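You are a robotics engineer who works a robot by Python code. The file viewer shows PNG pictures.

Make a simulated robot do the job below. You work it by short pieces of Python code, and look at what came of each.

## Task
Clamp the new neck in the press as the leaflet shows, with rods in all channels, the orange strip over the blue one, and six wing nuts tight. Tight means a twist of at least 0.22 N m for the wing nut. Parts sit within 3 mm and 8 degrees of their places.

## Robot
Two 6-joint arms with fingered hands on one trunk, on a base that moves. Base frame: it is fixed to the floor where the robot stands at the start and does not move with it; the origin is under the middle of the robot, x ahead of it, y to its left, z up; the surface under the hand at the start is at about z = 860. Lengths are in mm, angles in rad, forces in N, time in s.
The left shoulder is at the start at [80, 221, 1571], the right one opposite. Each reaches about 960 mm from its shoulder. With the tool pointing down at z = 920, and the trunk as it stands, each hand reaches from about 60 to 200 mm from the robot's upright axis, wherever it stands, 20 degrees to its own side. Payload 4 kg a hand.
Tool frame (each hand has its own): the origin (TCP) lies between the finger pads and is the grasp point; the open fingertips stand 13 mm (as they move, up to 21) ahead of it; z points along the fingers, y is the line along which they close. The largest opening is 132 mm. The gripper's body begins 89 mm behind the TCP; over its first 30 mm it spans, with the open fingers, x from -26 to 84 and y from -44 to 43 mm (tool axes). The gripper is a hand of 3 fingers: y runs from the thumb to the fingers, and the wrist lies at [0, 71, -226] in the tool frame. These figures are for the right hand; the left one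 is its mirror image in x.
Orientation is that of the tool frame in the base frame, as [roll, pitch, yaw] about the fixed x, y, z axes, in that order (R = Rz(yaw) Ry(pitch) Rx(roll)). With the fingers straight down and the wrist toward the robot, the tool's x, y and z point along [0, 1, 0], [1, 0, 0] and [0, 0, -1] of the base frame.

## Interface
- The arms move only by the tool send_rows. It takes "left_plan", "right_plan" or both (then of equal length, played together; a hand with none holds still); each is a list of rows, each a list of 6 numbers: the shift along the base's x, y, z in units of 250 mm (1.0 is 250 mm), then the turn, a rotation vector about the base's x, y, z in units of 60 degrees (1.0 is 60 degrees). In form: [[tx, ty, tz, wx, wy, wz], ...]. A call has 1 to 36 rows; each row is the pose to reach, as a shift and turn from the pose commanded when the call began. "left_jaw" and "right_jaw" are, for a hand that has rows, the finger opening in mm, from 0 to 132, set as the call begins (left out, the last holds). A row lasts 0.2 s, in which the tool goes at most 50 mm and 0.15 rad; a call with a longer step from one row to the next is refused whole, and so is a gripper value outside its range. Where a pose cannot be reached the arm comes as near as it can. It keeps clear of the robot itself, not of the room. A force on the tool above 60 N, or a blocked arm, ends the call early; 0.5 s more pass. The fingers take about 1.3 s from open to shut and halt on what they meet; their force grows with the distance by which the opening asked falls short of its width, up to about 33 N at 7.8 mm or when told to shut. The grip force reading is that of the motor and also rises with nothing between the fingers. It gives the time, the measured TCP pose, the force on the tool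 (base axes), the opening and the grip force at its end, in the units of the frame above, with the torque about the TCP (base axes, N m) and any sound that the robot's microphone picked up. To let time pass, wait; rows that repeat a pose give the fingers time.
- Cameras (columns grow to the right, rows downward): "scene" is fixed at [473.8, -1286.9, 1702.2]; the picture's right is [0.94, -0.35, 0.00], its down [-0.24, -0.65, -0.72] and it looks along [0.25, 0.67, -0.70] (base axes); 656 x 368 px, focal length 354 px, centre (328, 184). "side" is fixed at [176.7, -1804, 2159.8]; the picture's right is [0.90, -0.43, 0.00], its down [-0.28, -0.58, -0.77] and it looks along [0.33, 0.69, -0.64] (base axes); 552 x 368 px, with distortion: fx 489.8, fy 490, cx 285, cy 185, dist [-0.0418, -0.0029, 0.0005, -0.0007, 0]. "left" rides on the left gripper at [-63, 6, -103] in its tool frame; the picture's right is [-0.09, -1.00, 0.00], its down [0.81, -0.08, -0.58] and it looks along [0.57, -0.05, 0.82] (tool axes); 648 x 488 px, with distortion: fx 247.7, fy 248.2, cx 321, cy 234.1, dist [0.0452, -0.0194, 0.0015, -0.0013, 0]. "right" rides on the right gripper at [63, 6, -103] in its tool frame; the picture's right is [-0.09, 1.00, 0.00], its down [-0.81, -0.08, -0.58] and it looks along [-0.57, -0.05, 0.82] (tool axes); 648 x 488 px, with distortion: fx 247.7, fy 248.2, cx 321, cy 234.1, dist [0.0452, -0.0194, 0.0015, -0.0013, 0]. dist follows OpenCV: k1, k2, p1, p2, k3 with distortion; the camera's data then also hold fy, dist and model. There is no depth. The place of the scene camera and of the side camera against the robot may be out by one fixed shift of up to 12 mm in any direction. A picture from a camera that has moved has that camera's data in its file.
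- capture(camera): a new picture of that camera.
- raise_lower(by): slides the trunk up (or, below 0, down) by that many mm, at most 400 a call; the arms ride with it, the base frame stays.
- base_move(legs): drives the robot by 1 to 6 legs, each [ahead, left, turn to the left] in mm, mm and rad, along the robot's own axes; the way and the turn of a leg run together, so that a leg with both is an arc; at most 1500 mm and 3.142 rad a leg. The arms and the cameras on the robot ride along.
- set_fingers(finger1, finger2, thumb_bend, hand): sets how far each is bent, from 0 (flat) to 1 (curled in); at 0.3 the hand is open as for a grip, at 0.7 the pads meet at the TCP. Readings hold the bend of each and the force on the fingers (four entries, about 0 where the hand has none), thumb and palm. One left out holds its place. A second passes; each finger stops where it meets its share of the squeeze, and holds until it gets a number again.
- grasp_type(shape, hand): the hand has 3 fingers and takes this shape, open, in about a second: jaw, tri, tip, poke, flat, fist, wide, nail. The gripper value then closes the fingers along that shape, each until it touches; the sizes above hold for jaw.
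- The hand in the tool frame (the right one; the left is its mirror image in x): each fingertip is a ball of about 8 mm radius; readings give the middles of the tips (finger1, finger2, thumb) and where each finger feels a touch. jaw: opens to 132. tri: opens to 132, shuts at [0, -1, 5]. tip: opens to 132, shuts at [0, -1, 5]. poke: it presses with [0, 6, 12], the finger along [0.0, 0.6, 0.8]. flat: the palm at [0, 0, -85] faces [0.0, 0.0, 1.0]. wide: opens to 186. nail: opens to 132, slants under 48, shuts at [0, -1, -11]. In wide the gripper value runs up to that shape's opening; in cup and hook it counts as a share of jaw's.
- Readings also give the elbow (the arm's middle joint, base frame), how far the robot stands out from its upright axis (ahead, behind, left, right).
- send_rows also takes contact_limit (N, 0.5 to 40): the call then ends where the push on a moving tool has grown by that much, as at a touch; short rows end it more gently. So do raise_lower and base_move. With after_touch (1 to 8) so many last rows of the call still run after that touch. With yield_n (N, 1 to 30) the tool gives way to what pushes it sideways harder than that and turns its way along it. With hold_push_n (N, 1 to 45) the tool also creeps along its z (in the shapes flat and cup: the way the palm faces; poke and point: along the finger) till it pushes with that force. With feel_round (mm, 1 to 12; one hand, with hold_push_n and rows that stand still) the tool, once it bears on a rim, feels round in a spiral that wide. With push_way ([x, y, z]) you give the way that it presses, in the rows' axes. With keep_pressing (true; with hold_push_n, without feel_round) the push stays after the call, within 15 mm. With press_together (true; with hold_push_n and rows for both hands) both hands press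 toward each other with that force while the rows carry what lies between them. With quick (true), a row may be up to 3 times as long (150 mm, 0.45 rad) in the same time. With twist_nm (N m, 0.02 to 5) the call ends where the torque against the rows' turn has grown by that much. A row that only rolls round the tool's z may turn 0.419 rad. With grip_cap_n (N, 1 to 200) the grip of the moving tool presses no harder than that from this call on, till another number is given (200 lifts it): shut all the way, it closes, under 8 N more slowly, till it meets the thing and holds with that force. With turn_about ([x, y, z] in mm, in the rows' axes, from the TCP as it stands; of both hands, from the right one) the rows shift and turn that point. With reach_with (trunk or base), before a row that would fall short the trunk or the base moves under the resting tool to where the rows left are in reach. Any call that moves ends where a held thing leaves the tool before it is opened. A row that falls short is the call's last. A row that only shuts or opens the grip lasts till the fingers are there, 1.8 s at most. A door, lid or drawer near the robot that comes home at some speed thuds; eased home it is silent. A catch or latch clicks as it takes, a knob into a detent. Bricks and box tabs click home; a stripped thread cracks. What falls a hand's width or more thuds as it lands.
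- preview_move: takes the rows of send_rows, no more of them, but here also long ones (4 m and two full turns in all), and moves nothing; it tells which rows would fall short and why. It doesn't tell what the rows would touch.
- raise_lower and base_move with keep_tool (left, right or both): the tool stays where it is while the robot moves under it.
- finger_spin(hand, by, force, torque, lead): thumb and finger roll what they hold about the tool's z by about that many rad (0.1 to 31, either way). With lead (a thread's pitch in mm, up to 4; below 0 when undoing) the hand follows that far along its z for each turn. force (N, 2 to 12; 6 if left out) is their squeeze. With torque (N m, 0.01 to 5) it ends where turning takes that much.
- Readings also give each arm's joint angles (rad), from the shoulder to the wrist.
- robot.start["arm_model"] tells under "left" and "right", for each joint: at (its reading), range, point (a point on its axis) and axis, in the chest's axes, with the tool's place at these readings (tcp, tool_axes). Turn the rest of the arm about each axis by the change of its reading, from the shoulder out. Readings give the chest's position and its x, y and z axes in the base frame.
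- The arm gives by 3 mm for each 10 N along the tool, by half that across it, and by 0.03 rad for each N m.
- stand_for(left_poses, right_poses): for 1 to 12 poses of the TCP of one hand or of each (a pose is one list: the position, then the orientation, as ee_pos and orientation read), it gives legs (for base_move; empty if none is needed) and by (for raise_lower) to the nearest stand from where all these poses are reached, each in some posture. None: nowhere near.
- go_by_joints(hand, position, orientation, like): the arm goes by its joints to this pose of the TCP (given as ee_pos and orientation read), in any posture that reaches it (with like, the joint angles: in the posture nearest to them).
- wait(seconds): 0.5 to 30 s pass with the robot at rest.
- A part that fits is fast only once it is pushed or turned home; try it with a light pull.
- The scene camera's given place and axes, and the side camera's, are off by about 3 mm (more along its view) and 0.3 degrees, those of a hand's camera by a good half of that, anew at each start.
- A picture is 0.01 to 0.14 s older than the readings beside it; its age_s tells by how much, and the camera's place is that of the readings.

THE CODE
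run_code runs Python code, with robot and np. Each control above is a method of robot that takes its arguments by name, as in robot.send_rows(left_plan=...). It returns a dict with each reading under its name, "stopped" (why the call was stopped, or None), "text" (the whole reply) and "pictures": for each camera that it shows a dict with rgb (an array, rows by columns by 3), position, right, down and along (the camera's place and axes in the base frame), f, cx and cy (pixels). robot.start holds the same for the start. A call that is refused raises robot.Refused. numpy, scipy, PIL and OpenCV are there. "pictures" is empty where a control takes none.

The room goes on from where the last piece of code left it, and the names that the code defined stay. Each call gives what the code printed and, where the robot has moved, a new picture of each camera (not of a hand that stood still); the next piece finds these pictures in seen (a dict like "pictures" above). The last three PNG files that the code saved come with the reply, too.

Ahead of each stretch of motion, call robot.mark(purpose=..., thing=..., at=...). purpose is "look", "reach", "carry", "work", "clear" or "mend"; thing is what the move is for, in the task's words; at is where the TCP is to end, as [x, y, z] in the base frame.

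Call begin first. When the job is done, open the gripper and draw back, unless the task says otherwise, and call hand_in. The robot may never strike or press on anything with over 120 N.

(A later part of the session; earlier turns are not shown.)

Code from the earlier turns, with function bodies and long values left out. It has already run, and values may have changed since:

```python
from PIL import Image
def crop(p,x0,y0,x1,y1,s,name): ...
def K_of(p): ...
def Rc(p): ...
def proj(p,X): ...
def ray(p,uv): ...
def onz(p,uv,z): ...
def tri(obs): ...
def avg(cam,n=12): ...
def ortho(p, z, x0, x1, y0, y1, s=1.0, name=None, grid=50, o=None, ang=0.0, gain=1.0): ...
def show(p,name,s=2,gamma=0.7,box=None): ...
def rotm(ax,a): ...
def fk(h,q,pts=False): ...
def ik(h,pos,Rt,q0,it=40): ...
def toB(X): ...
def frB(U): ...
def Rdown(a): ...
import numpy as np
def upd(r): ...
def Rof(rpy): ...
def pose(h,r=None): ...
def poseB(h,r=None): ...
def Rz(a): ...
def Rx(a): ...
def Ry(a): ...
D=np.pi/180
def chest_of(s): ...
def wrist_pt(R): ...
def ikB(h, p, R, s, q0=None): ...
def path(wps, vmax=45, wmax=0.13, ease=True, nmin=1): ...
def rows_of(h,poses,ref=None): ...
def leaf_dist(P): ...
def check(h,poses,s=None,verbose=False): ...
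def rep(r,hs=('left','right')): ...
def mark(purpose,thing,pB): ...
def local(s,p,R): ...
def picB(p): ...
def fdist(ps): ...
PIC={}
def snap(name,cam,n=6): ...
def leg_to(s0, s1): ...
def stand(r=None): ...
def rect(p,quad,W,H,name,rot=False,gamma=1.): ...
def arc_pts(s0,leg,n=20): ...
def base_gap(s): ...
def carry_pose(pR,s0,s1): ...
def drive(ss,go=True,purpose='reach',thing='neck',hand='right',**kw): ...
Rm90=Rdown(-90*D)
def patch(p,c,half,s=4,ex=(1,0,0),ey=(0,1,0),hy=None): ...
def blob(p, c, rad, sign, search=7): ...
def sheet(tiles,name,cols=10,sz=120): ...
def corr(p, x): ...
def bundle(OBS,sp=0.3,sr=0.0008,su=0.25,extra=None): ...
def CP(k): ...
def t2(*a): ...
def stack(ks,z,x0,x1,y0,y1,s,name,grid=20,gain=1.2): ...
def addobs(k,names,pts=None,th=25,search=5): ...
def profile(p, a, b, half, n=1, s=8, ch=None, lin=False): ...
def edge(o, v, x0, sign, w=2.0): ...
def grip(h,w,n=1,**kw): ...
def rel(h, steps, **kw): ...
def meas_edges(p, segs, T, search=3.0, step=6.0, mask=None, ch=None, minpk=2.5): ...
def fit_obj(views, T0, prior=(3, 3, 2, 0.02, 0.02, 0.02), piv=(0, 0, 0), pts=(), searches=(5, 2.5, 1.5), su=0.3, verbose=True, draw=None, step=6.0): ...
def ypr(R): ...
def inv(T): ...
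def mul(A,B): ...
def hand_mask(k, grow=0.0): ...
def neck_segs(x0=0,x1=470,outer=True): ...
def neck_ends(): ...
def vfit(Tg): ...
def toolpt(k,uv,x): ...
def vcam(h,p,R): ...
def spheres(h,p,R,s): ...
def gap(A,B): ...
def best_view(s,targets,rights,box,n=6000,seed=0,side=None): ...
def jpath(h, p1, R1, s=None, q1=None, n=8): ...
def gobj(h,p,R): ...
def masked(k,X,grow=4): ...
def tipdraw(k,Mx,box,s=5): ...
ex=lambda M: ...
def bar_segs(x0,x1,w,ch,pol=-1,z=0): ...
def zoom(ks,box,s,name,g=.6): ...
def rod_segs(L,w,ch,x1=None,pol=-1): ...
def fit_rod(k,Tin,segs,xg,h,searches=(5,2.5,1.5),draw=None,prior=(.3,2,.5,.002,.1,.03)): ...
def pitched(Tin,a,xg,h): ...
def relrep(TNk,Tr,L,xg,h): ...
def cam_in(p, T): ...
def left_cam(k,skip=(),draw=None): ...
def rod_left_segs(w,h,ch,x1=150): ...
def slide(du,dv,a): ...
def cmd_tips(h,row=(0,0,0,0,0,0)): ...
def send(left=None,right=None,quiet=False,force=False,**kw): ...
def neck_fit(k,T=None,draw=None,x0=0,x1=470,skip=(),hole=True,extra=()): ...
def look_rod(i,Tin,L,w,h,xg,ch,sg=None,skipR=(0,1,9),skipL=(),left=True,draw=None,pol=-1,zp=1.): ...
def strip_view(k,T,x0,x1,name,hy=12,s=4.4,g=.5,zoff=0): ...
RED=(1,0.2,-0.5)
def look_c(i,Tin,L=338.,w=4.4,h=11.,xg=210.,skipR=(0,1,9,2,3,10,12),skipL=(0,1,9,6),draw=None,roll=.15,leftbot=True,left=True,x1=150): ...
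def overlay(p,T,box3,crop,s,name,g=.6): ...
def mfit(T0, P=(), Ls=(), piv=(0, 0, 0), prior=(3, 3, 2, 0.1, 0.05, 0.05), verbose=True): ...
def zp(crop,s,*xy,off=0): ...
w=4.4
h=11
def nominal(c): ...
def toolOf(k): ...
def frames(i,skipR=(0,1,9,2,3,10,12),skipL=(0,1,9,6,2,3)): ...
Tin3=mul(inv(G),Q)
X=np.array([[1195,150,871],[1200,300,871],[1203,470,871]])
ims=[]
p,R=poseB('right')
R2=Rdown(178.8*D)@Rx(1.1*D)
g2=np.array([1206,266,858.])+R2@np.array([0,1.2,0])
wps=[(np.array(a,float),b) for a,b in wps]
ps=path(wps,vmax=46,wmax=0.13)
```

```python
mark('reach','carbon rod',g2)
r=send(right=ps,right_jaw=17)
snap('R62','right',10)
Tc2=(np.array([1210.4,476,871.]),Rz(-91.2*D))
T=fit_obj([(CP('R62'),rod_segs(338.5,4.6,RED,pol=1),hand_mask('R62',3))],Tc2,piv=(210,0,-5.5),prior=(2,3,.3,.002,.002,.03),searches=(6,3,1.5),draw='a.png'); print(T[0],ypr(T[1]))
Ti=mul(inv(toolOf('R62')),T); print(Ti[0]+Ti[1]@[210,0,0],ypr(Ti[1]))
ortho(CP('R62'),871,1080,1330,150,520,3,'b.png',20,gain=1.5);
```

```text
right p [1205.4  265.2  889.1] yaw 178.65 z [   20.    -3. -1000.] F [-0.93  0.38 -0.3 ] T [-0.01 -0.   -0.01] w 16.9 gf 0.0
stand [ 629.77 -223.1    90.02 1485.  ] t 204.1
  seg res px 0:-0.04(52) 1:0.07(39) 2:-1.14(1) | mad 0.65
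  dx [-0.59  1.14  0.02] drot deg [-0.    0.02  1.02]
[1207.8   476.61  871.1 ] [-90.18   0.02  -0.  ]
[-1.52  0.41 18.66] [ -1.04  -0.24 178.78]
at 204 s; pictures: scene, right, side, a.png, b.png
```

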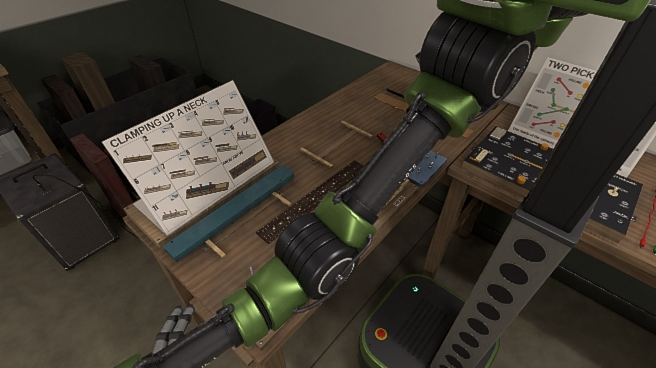

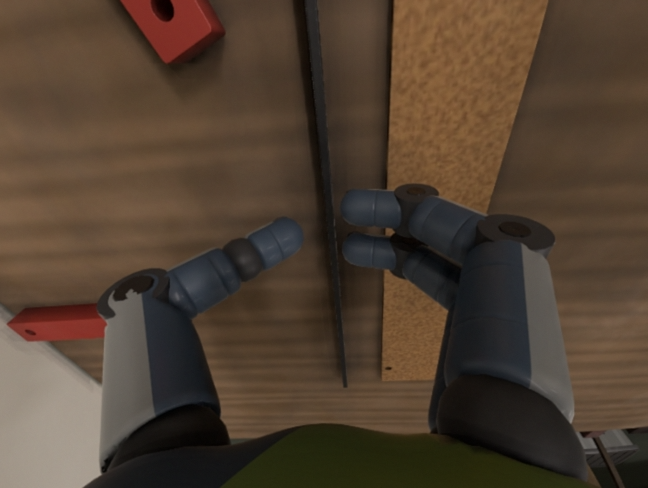

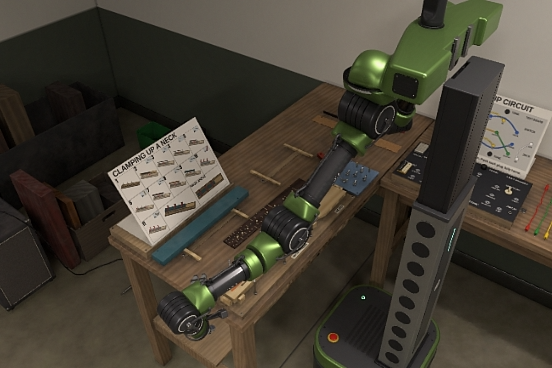

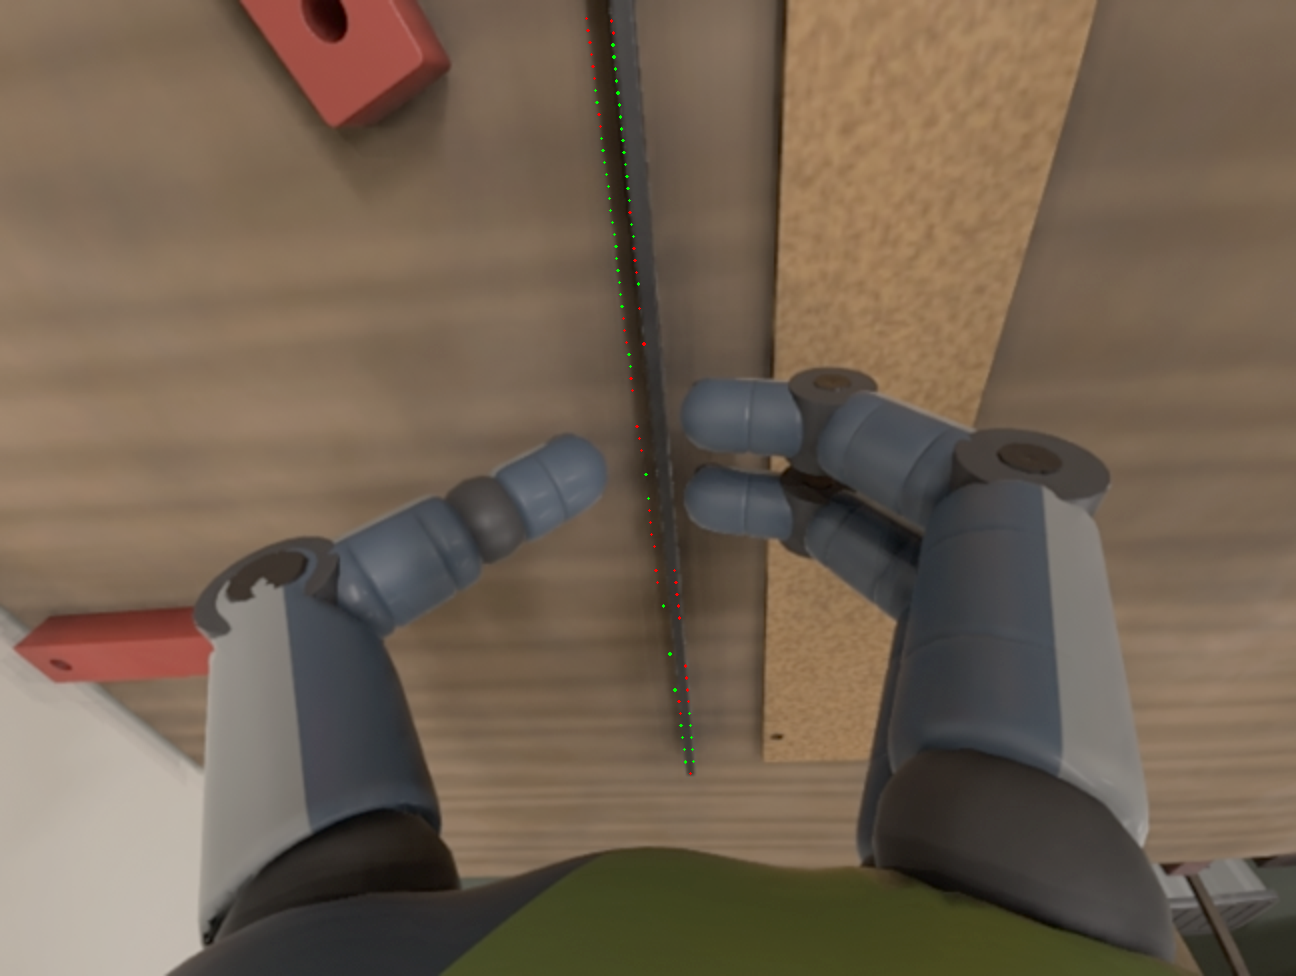

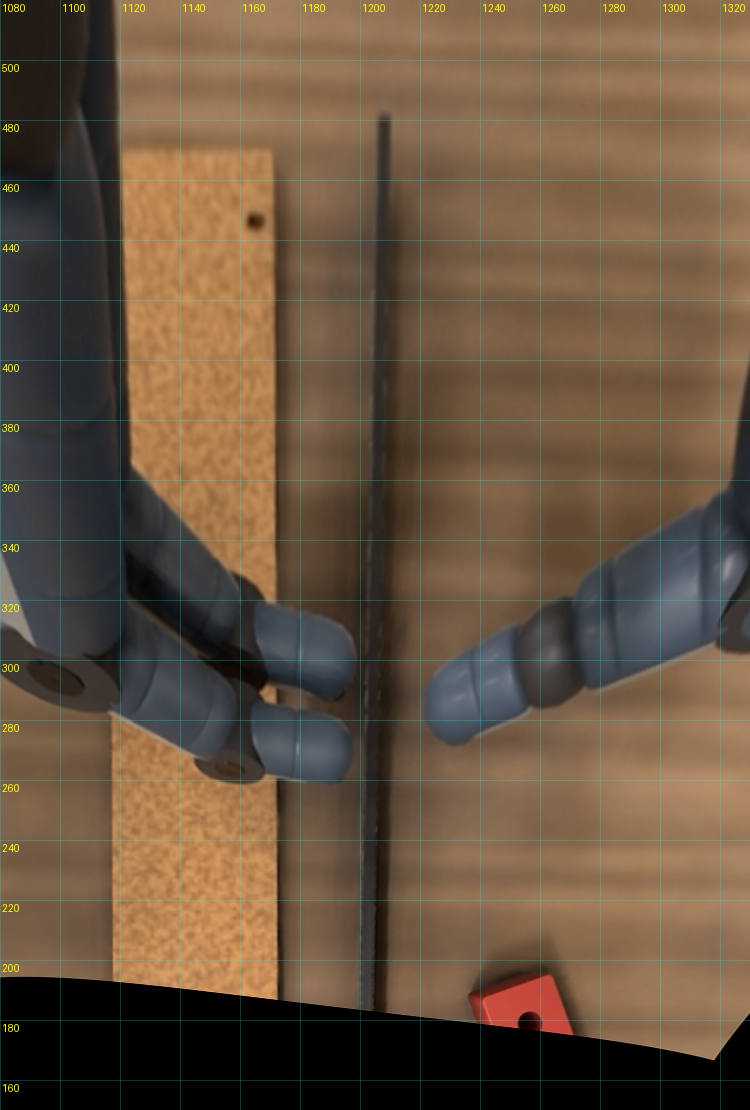

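```python
BMR=(-1,-0.1,1.3)
T=fit_obj([(CP('R62'),rod_segs(338.5,4.6,BMR,pol=-1),hand_mask('R62',3))],(np.array([1208,481,871.]),Rz(-91.15*D)),piv=(210,0,-5.5),prior=(2,3,.3,.002,.002,.03),searches=(3,1.5,1.2)); print(T[0],ypr(T[1]))
Gt=toolOf('R62'); Ti=mul(inv(Gt),T); print(Ti[0]+Ti[1]@[210,0,0],ypr(Ti[1]),Gt[0])
overlay(CP('R62'),T,((0,338),(-2.2,2.2),(-11,0)),(280,0,380,150),7,'a.png')
gp=T[0]+T[1]@[210,0,-11]; print(gp, Gt[1].T@(gp-Gt[0]))
```

```text
seg res px 0:-0.02(63) 1:-0.02(50) 2:0.26(1) | mad 0.23
  dx [ 0.5  -0.09 -0.04] drot deg [-0.   -0.01  0.08]
[1207.61  480.5   870.95] [-91.07  -0.01  -0.  ]
[-5.37  3.97 18.62] [ -0.14  -0.19 178.77] [1207.14  265.16  889.68]
[1203.69  270.54  859.96] [-5.41  4.2  29.62]
at 204 s; pictures: a.png
```

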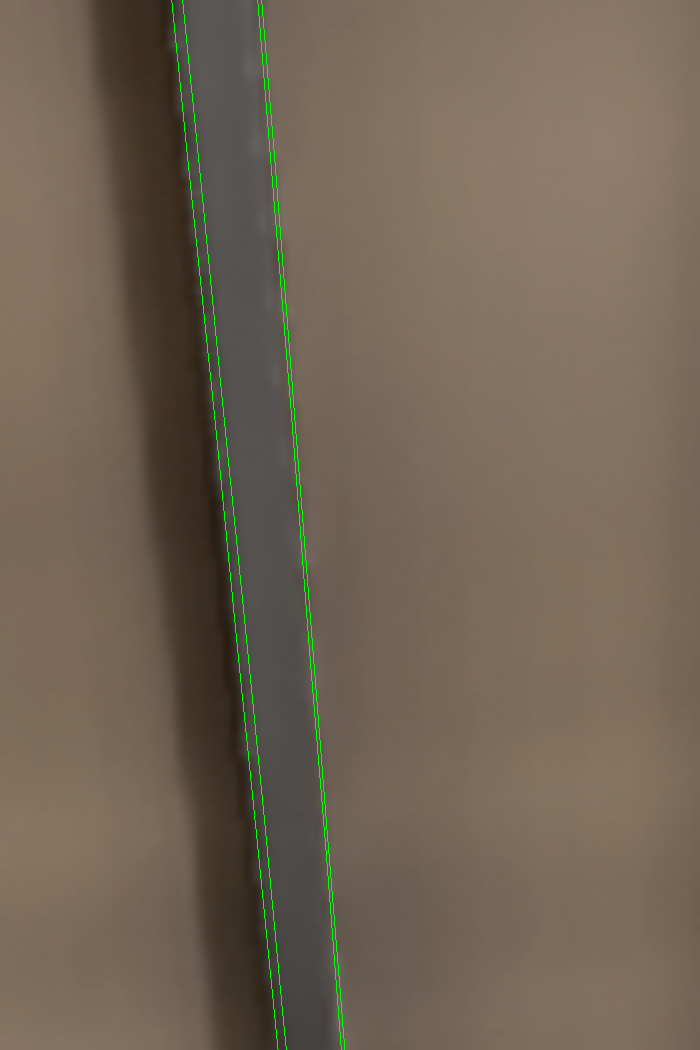

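```python
r=rel('right',[[-2.5,0,-7],[-3.9,0,-16],[-3.9,0,-23],[-3.9,0,-27]])
r=rel('right',[[0,0,-3],[0,0,-3.5],[0,0,-3.5],[0,0,-3.5]],hold_push_n=3,push_way=[0,0,-1]); print(r['right_touch'])
snap('R63','right',6)
T=fit_obj([(CP('R63'),rod_segs(338.5,4.6,BMR,pol=-1),hand_mask('R63',3))],T,piv=(210,0,-5.5),prior=(2,3,.3,.002,.002,.03),searches=(4,2,1.2))
Ti=mul(inv(toolOf('R63')),T); gi=Ti[0]+Ti[1]@[210,0,0]; print(gi,ypr(Ti[1]))
if abs(gi[1]+.7)<1.8 and r['right_force'][2]>1.5:
    r=grip('right',0,n=7,grip_cap_n=7,hold_push_n=3,push_way=[0,0,-1])
```

```text
right p [1202.62  266.58  862.9 ] yaw 178.76 z [   20.    -3. -1000.] F [ 0.23  0.22 -0.6 ] T [ 0.04 -0.   -0.01] w 16.9 gf 0.1
stand [ 629.77 -223.1    90.02 1485.  ] t 205.4
right p [1202.51  265.95  858.  ] yaw 178.71 z [   25.    -4. -1000.] F [ 0.46 -1.26  4.7 ] T [ 0.02 -0.03 -0.01] w 16.9 gf 0.1
stand [ 629.01 -224.95   90.01 1486.  ] t 206.3
  meanF [ 0.13 -0.63  3.52]
[[10.9, 17.0, -3.4], [-12.2, 16.6, -2.9], [-0.3, -14.4, -2.1]]
  seg res px 0:0.04(62) 1:0.12(67) | mad 0.22
  dx [-0.    0.18 -0.07] drot deg [-0.    0.02 -0.05]
[ -4.56   0.45 -13.83] [ -0.18  -0.14 178.64]
right p [1202.3   266.41  857.5 ] yaw 178.77 z [   21.    -4. -1000.] F [0.79 1.05 1.4 ] T [-0.02  0.01 -0.02] w 1.8 gf 6.7
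stand [ 629.73 -224.66   90.02 1485.9 ] t 207.9
  tips [[11.9, 8.1, -10.7], [-12.2, 7.7, -11.2], [0.4, -8.7, -12.3]] ff [2.8, 3.0, 0.0, 0.0, 6.8, 0.0] touch [[11.7, 2.2, -10.7], [-11.8, 3.2, -11.3], [0.1, -3.3, -9.4]]
at 208 s; pictures: scene, right, side
```

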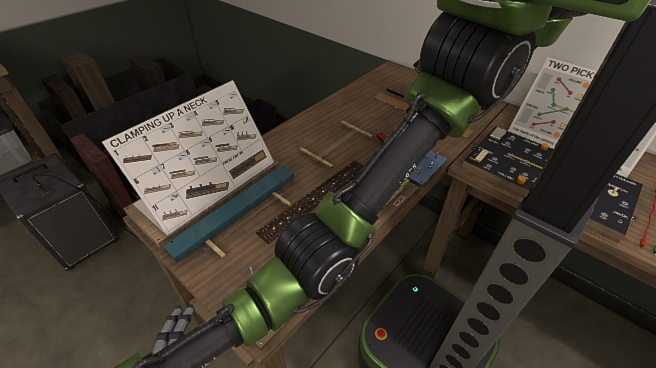

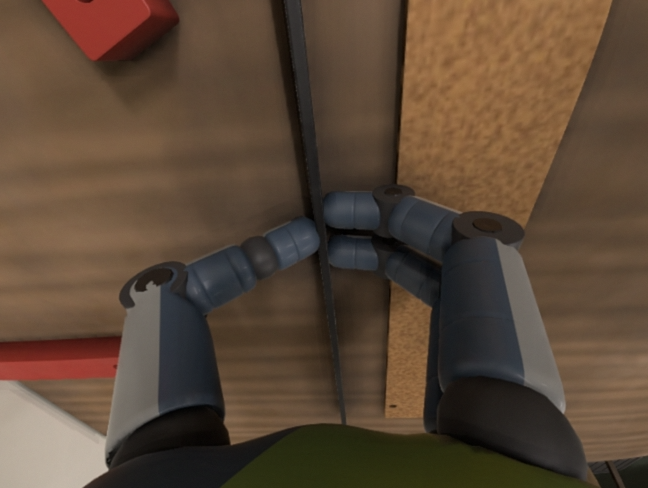

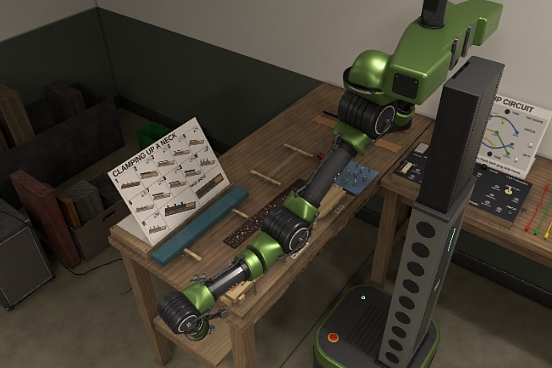

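```python
p,R=poseB('right')
Rf=Rz(0.9*D)@Ry(-1.7*D)@Rm90
wps=[(p+[0,0,30],R),(p+[-12,-5,75],R),([1110,225,985],Rdown(-172*D)),([880,130,1008],Rdown(-140*D)),([620,85,1010],Rdown(-104*D)),([410,77,1006],Rm90),([326,77,990],Rf),([315,76.8,960],Rf),([315,76.8,926],Rf)]
wps=[(np.array(a,float),b) for a,b in wps]
ps=[(p+[0,0,6],R),(p+[0,0,15],R),(p+[0,0,30],R)]+path(wps,vmax=42,wmax=0.1); print(len(ps)); check('right',ps)
mark('carry','carbon rod',[314,77,909])
r=send(right=ps); print(r['stopped'],r['right_touch'],r['right_finger forces'])
snap('R64','right',10); snap('L64','left',10)
cl=(320,20)
zoom(['L64'],(320,20,390,80),16,'a.png'); zoom(['R64'],(310,300,380,430),9,'b.png'); zoom(['R64'],(275,0,345,130),9,'c.png')
```

```text
29
right 29 rows: joint margin 0.18, stretch left 68, leaflet gap 278, arm lowest z 1035, max dq 0.21
right p [315.25  76.42 924.3 ] yaw -89.29 z [   30.    -4. -1000.] F [-1.34  0.04 -0.4 ] T [-0.01  0.    0.  ] w 2.0 gf 7.2
stand [ 625.89 -224.42   90.02 1485.3 ] t 215.0
None [[10.4, 2.0, -12.1], [-12.6, 1.7, -12.0], [-0.2, -3.7, -11.9]] [2.5, 2.4, 0.1, 0.0, 4.9, 0.1]
at 215 s; pictures: scene, right, side, a.png, b.png, c.png
```

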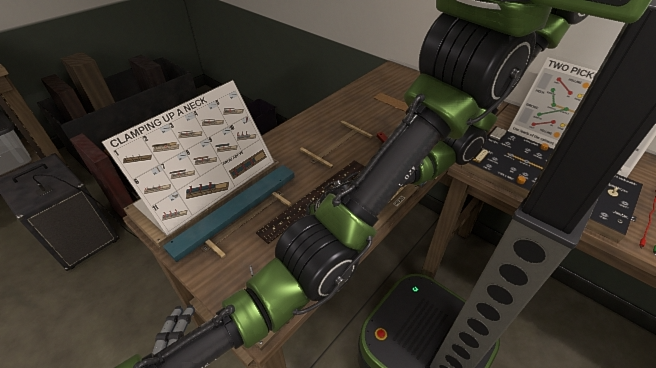

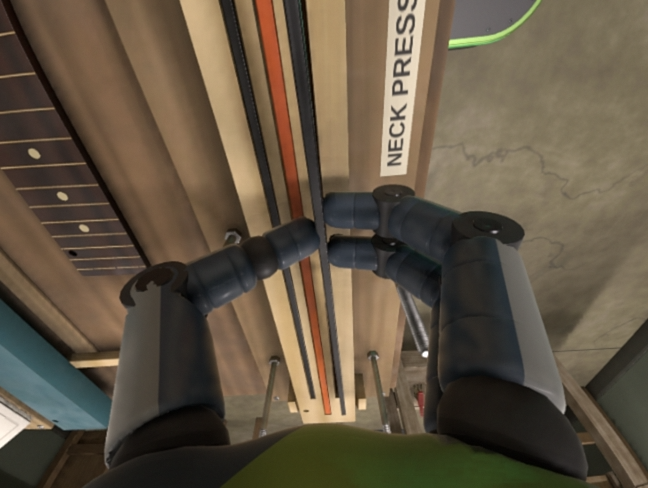

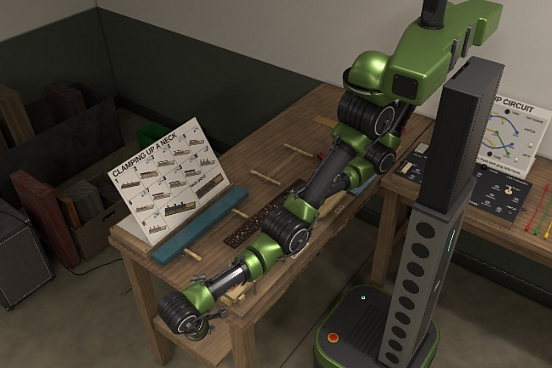

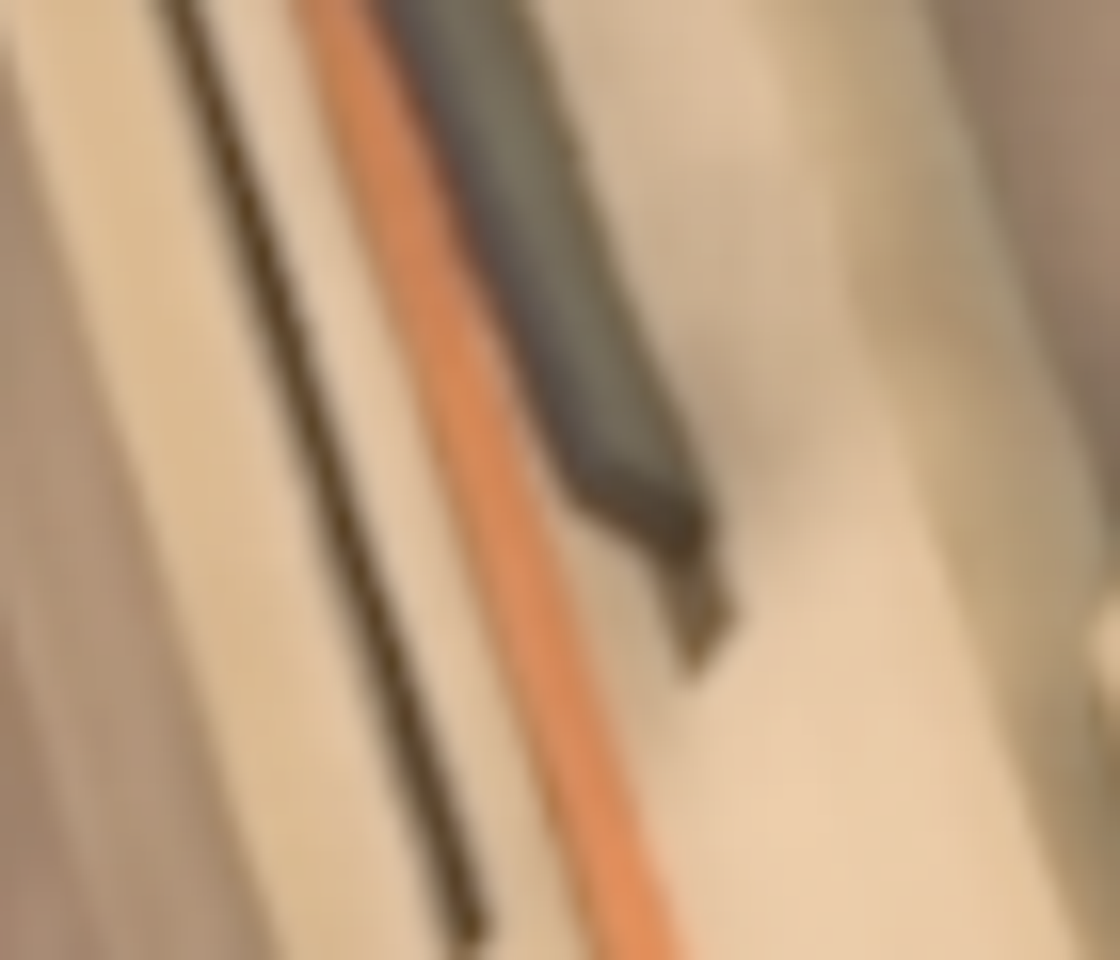

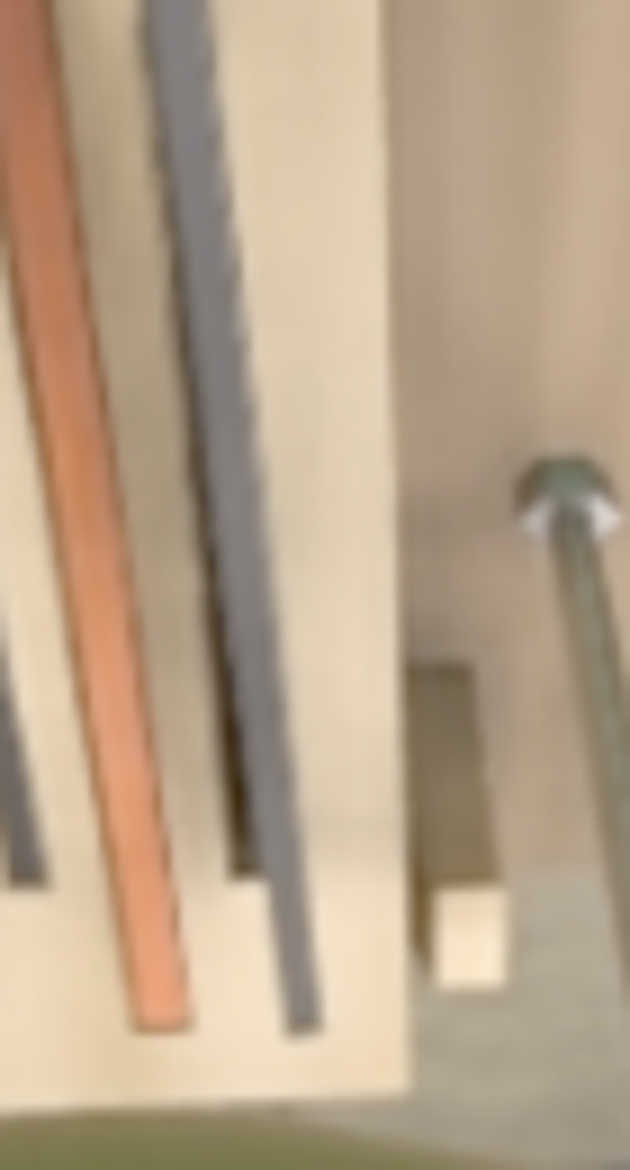

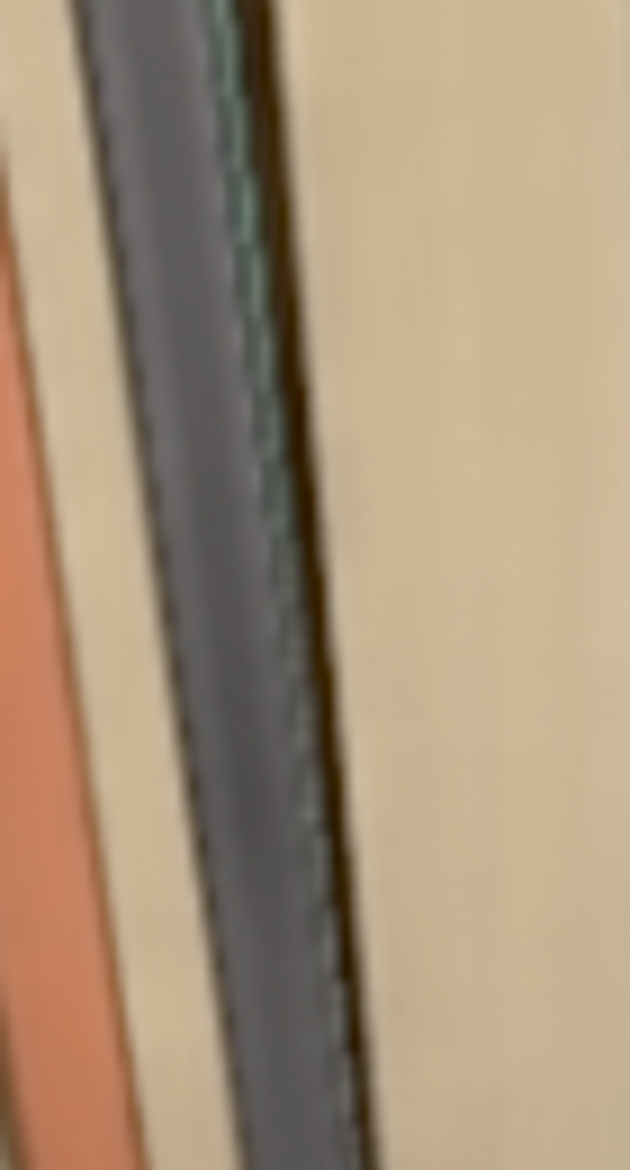

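```python
G,pr_,pl_=frames(64,skipR=(0,1,9,4,5,11,13),skipL=(0,1,9,6,2,3,4,5,10,11)) if False else frames(64,skipR=(0,1,9,4,5,11,13),skipL=(0,1,9,2,3,4,5))
P=[(pl_,(0,w/2,0),zp(cl,16,572,503),.4),(pl_,(0,w/2,-h),zp(cl,16,680,572),.6),(pl_,(0,-w/2,-h),zp(cl,16,720,520),.5),(pl_,(0,-w/2,0),zp(cl,16,612,460),.8),
   (pr_,(0,0,0),zp((310,300),9,305,1037),.4)]
Ls=[(pr_,(0,w/2,0),(338,w/2,0),zp((275,0),9,72,0),.4),(pr_,(0,w/2,0),(338,w/2,0),zp((275,0),9,243,1170),.4),(pr_,(0,-w/2,0),(338,-w/2,0),zp((275,0),9,210,0),.6),(pr_,(0,-w/2,0),(338,-w/2,0),zp((275,0),9,347,1170),.6),
    (pr_,(0,0,0),(338,0,0),zp((310,300),9,180,0),.5),(pr_,(0,0,0),(338,0,0),zp((310,300),9,294,940),.3),
    (pr_,(0,-w/2,-h),(338,-w/2,-h),zp((275,0),9,238,0),.7),
    (pl_,(0,w/2,0),(338,w/2,0),zp(cl,16,375,0),.3),(pl_,(0,-w/2,-h),(338,-w/2,-h),zp(cl,16,655,370),.4)]
Q=mfit(mul(G,Tin3),P,Ls,piv=(210,0,-5.5),prior=(5,1,.7,.1,.05,.03)); relrep((np.zeros(3),np.eye(3)),Q,338,210,11)
Tin4=mul(inv(G),Q); print(Tin4[0]+Tin4[1]@[210,0,0],ypr(Tin4[1])); print(G[0],ypr(G[1]))
overlay(pl_,Q,((0,338),(-2.2,2.2),(-11,0)),(310,0,390,80),12,'a.png')
```

```text
seg res px 0:-0.41(54) 1:-0.55(55) 2:0.00(58) 3:0.03(49) 5:0.13(1) | mad 0.15
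  seg res px 0:-0.05(30) 1:0.02(20) 2:0.03(12) 3:-0.46(1) 4:-0.56(1) 5:0.33(1) | mad 0.11
  res/sig [-1.4  1.8  0.1 -0.2  1.  -1.4 -0.2 -0.7  0.4 -0.2  0.3  1.  -2.1 -1.4  0.7 -0.2  1.6  1.9 -2.4] 
  dx [-3.37 -0.29 -0.58] drot [ 2.07 -1.22  1.31]  sd [0.32 0.11 0.66 0.97 0.19 0.04]
rod bottom in neck frame: left [ 57.16 -16.76   4.24] grip [266.85 -13.21  15.04] right [394.66 -11.04  21.63] ypr [ 0.97 -2.95  1.35]
[ -0.    -0.29 -12.5 ] [  -0.36    1.18 -178.24]
[266.68 -13.85  13.53] [  0.6   -1.77 179.6 ]
at 215 s; pictures: a.png
```

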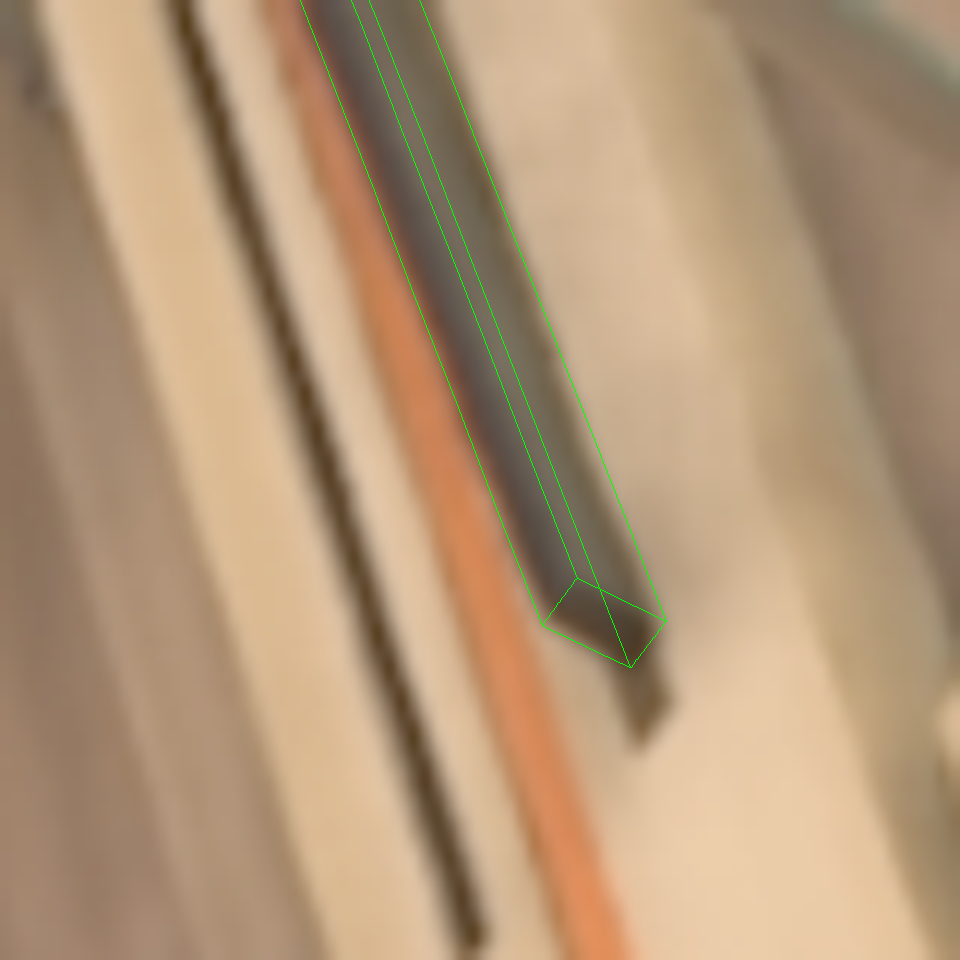

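```python
st=np.array([-0.2,0.6,-3.0,0,0.6*D,-0.97*D])
r=rel('right',[st*.5,st,st])
snap('R65','right',10); snap('L65','left',10)
zoom(['L65'],(320,20,390,80),16,'a.png'); zoom(['R65'],(310,300,380,430),9,'b.png'); zoom(['R65'],(275,0,345,130),9,'c.png')
```

```text
right p [314.98  77.81 923.1 ] yaw -89.86 z [   18.    -5. -1000.] F [ 0.09 -0.05 -0.7 ] T [-0.07  0.04 -0.05] w 2.0 gf 6.6
stand [ 625.98 -224.47   90.02 1485.3 ] t 215.8
at 216 s; pictures: scene, side, a.png, b.png, c.png
```

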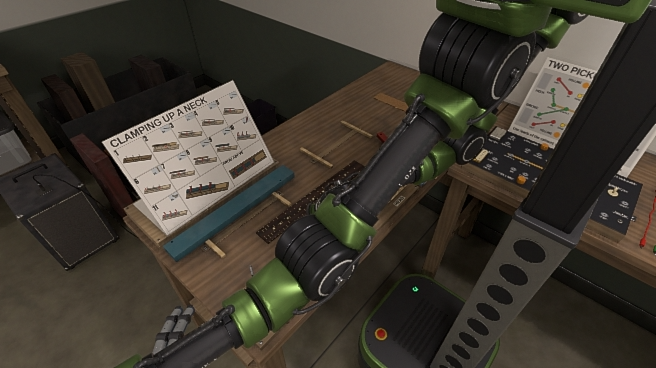

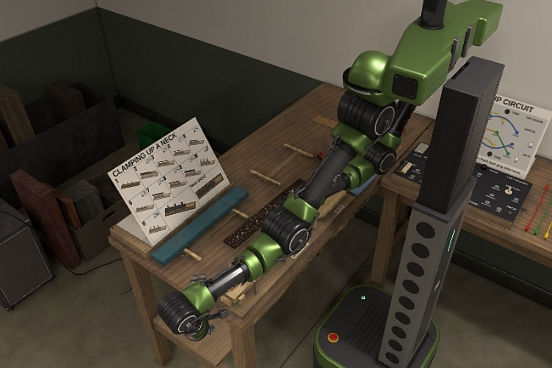

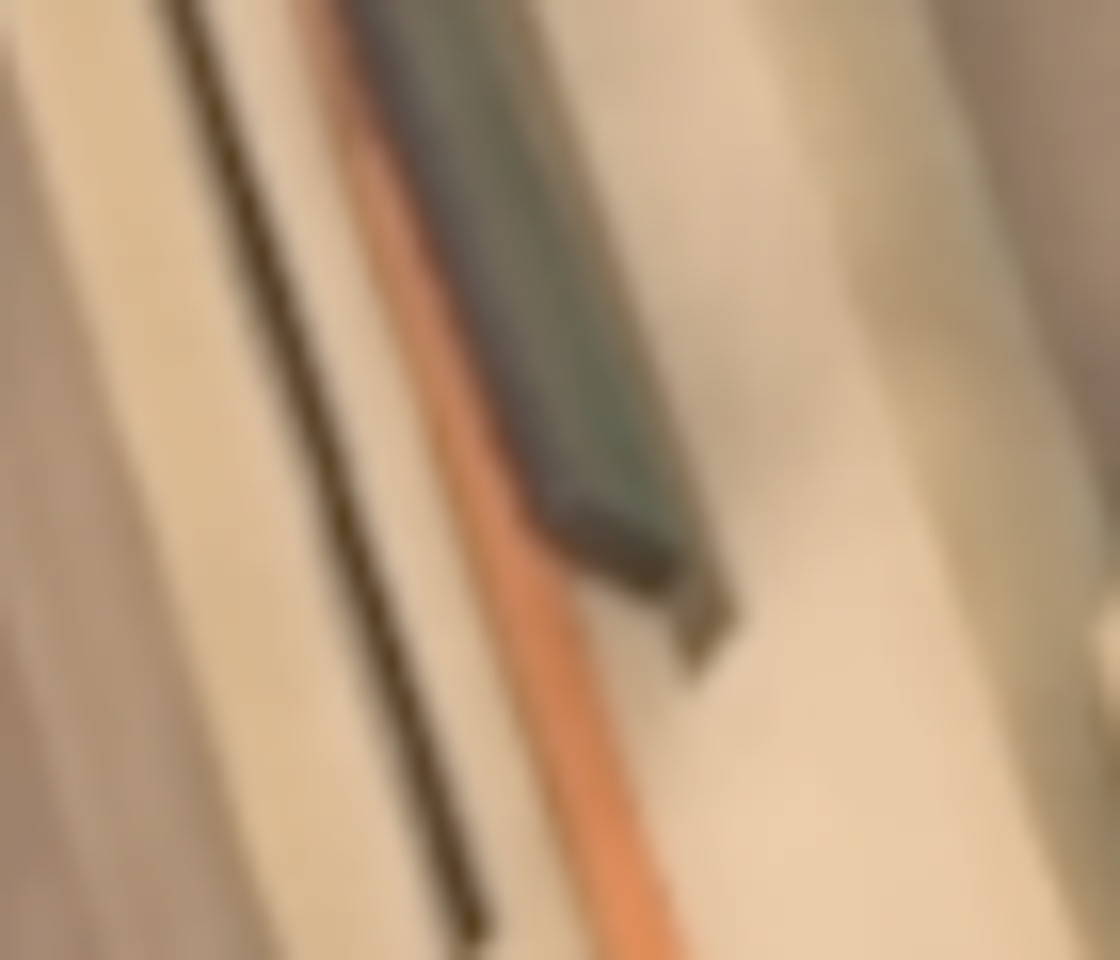

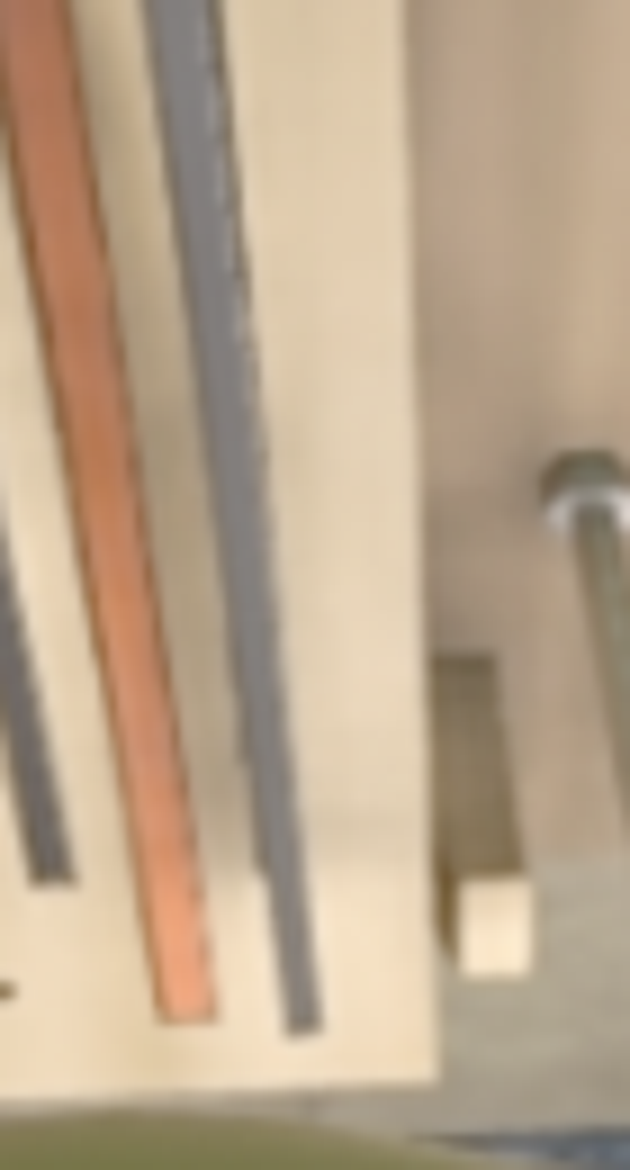

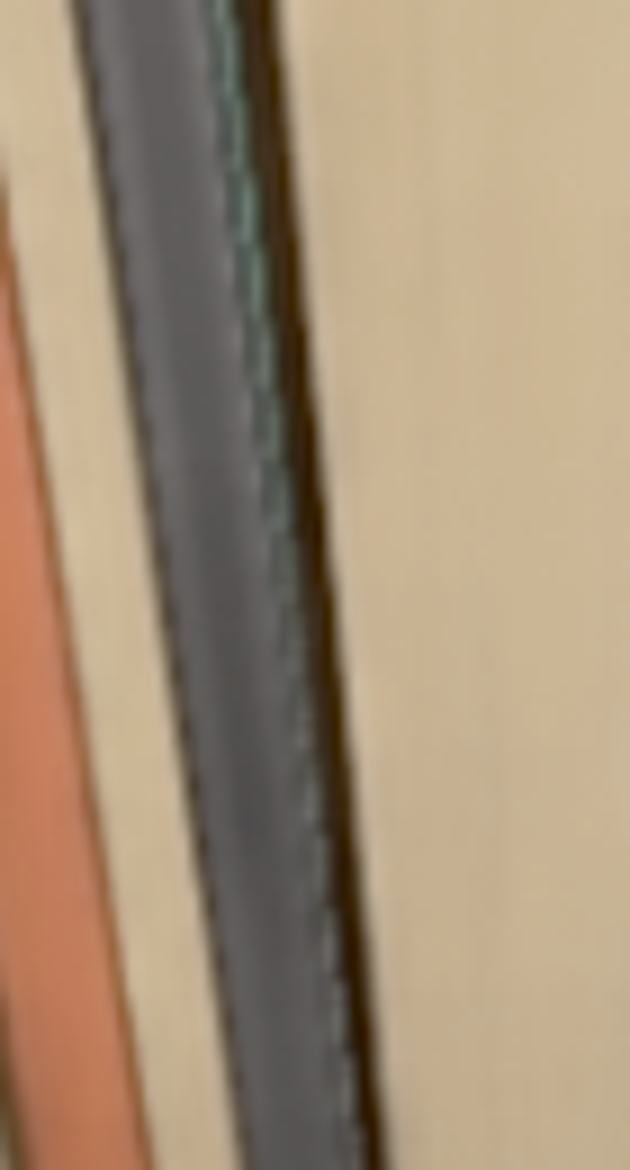

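```python
G,pr_,pl_=frames(65,skipR=(0,1,9,4,5,11,13),skipL=(0,1,9,2,3,4,5))
P=[(pl_,(0,w/2,0),zp(cl,16,540,540),.4),(pl_,(0,w/2,-h),zp(cl,16,650,607),.5),(pl_,(0,-w/2,-h),zp(cl,16,690,555),.6),(pl_,(0,-w/2,0),zp(cl,16,580,495),.8),
   (pr_,(0,0,0),zp((310,300),9,305,1037),.4)]
Ls=[(pr_,(0,w/2,0),(338,w/2,0),zp((275,0),9,72,0),.4),(pr_,(0,w/2,0),(338,w/2,0),zp((275,0),9,243,1170),.4),(pr_,(0,-w/2,0),(338,-w/2,0),zp((275,0),9,210,0),.6),(pr_,(0,-w/2,0),(338,-w/2,0),zp((275,0),9,347,1170),.6),
    (pr_,(0,0,0),(338,0,0),zp((310,300),9,177,0),.5),(pr_,(0,0,0),(338,0,0),zp((310,300),9,294,940),.3),
    (pr_,(0,-w/2,-h),(338,-w/2,-h),zp((275,0),9,238,0),.7),
    (pl_,(0,w/2,0),(338,w/2,0),zp(cl,16,335,0),.4)]
Q=mfit(mul(G,Tin4),P,Ls,piv=(210,0,-5.5),prior=(1,1,.7,.05,.02,.02)); relrep((np.zeros(3),np.eye(3)),Q,338,210,11)
relrep((np.zeros(3),np.eye(3)),mul(G,Tin4),338,210,11)
print(G[0],ypr(G[1])); print(neck_segs(0,470))
```

```text
seg res px 0:-0.45(55) 1:-0.54(55) 2:-0.00(59) 3:0.02(48) 5:-0.08(1) | mad 0.16
  seg res px 0:-0.05(30) 1:0.03(22) 2:0.03(12) 3:-0.48(1) 4:-0.53(1) 5:0.30(1) | mad 0.10
  res/sig [-1.4  1.8  0.3 -0.3  0.8 -1.2 -0.3 -0.5  0.6 -0.5  0.5  1.1 -1.7 -1.2  0.  -0.5  0.8  0.6] 
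  dx [-0.04 -0.09 -0.48] drot [-1.22  0.11  0.03]  sd [0.31 0.1  0.65 0.98 0.19 0.04]
rod bottom in neck frame: left [ 57.07 -14.22   4.67] grip [266.91 -12.46  12.77] right [394.81 -11.39  17.71] ypr [ 0.48 -2.21  0.07]
rod bottom in neck frame: left [ 57.12 -13.9    4.76] grip [266.94 -12.26  13.25] right [394.83 -11.27  18.43] ypr [ 0.45 -2.32  1.29]
[266.75 -12.91  11.74] [  0.08  -1.14 179.53]
[([22, 3.4, 0], [418, 3.4, 0], [0, 1, 0], 1), ([22, -3.4, 0], [418, -3.4, 0], [0, -1, 0], 1), ([57, 15.1, 0], [393, 15.1, 0], [0, 1, 0], 1), ([57, 10.1, 0], [393, 10.1, 0], [0, -1, 0], 1), ([57, -10.1, 0], [393, -10.1, 0], [0, 1, 0], 1), ([57, -15.1, 0], [393, -15.1, 0], [0, -1, 0], 1), ([3, 29, 0], [465, 29, 0], [0, 1, 0], -1), ([3, -29, 0], [465, -29, 0], [0, -1, 0], -1)]
at 216 s; pictures: none, as the robot has not moved
```

```python
Tin5=mul(inv(G),Q)
st=np.array([-0.2,-0.2,-2.0,0,0,-0.47*D])
r=rel('right',[st*.6,st,st])
snap('R66','right',10); snap('L66','left',10)
G,pr_,pl_=frames(66,skipR=(0,1,9,4,5,11,13),skipL=(0,1,9,2,3,4,5))
relrep((np.zeros(3),np.eye(3)),mul(G,Tin5),338,210,11)
overlay(pl_,mul(G,Tin5),((0,338),(-2.2,2.2),(-11,0)),(320,20,390,80),16,'a.png'); zoom(['R66'],(310,300,380,430),9,'b.png')
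```

```text
right p [314.15  75.42 920.1 ] yaw -90.32 z [   21.    -8. -1000.] F [-0.27 -0.08  0.1 ] T [-0.02 -0.02  0.03] w 2.0 gf 7.5
stand [ 625.89 -224.42   90.02 1485.3 ] t 216.5
  seg res px 0:-0.44(55) 1:-0.59(56) 2:-0.01(58) 3:0.04(48) 5:-0.06(1) | mad 0.15
  seg res px 0:-0.03(29) 1:0.05(22) 2:0.03(12) 3:-0.49(1) 4:-0.55(1) 5:0.30(1) | mad 0.09
rod bottom in neck frame: left [ 57.57 -12.95   2.34] grip [267.4  -12.92  10.68] right [395.3  -12.89  15.77] ypr [ 0.01 -2.28  0.02]
at 217 s; pictures: scene, side, a.png, b.png
```

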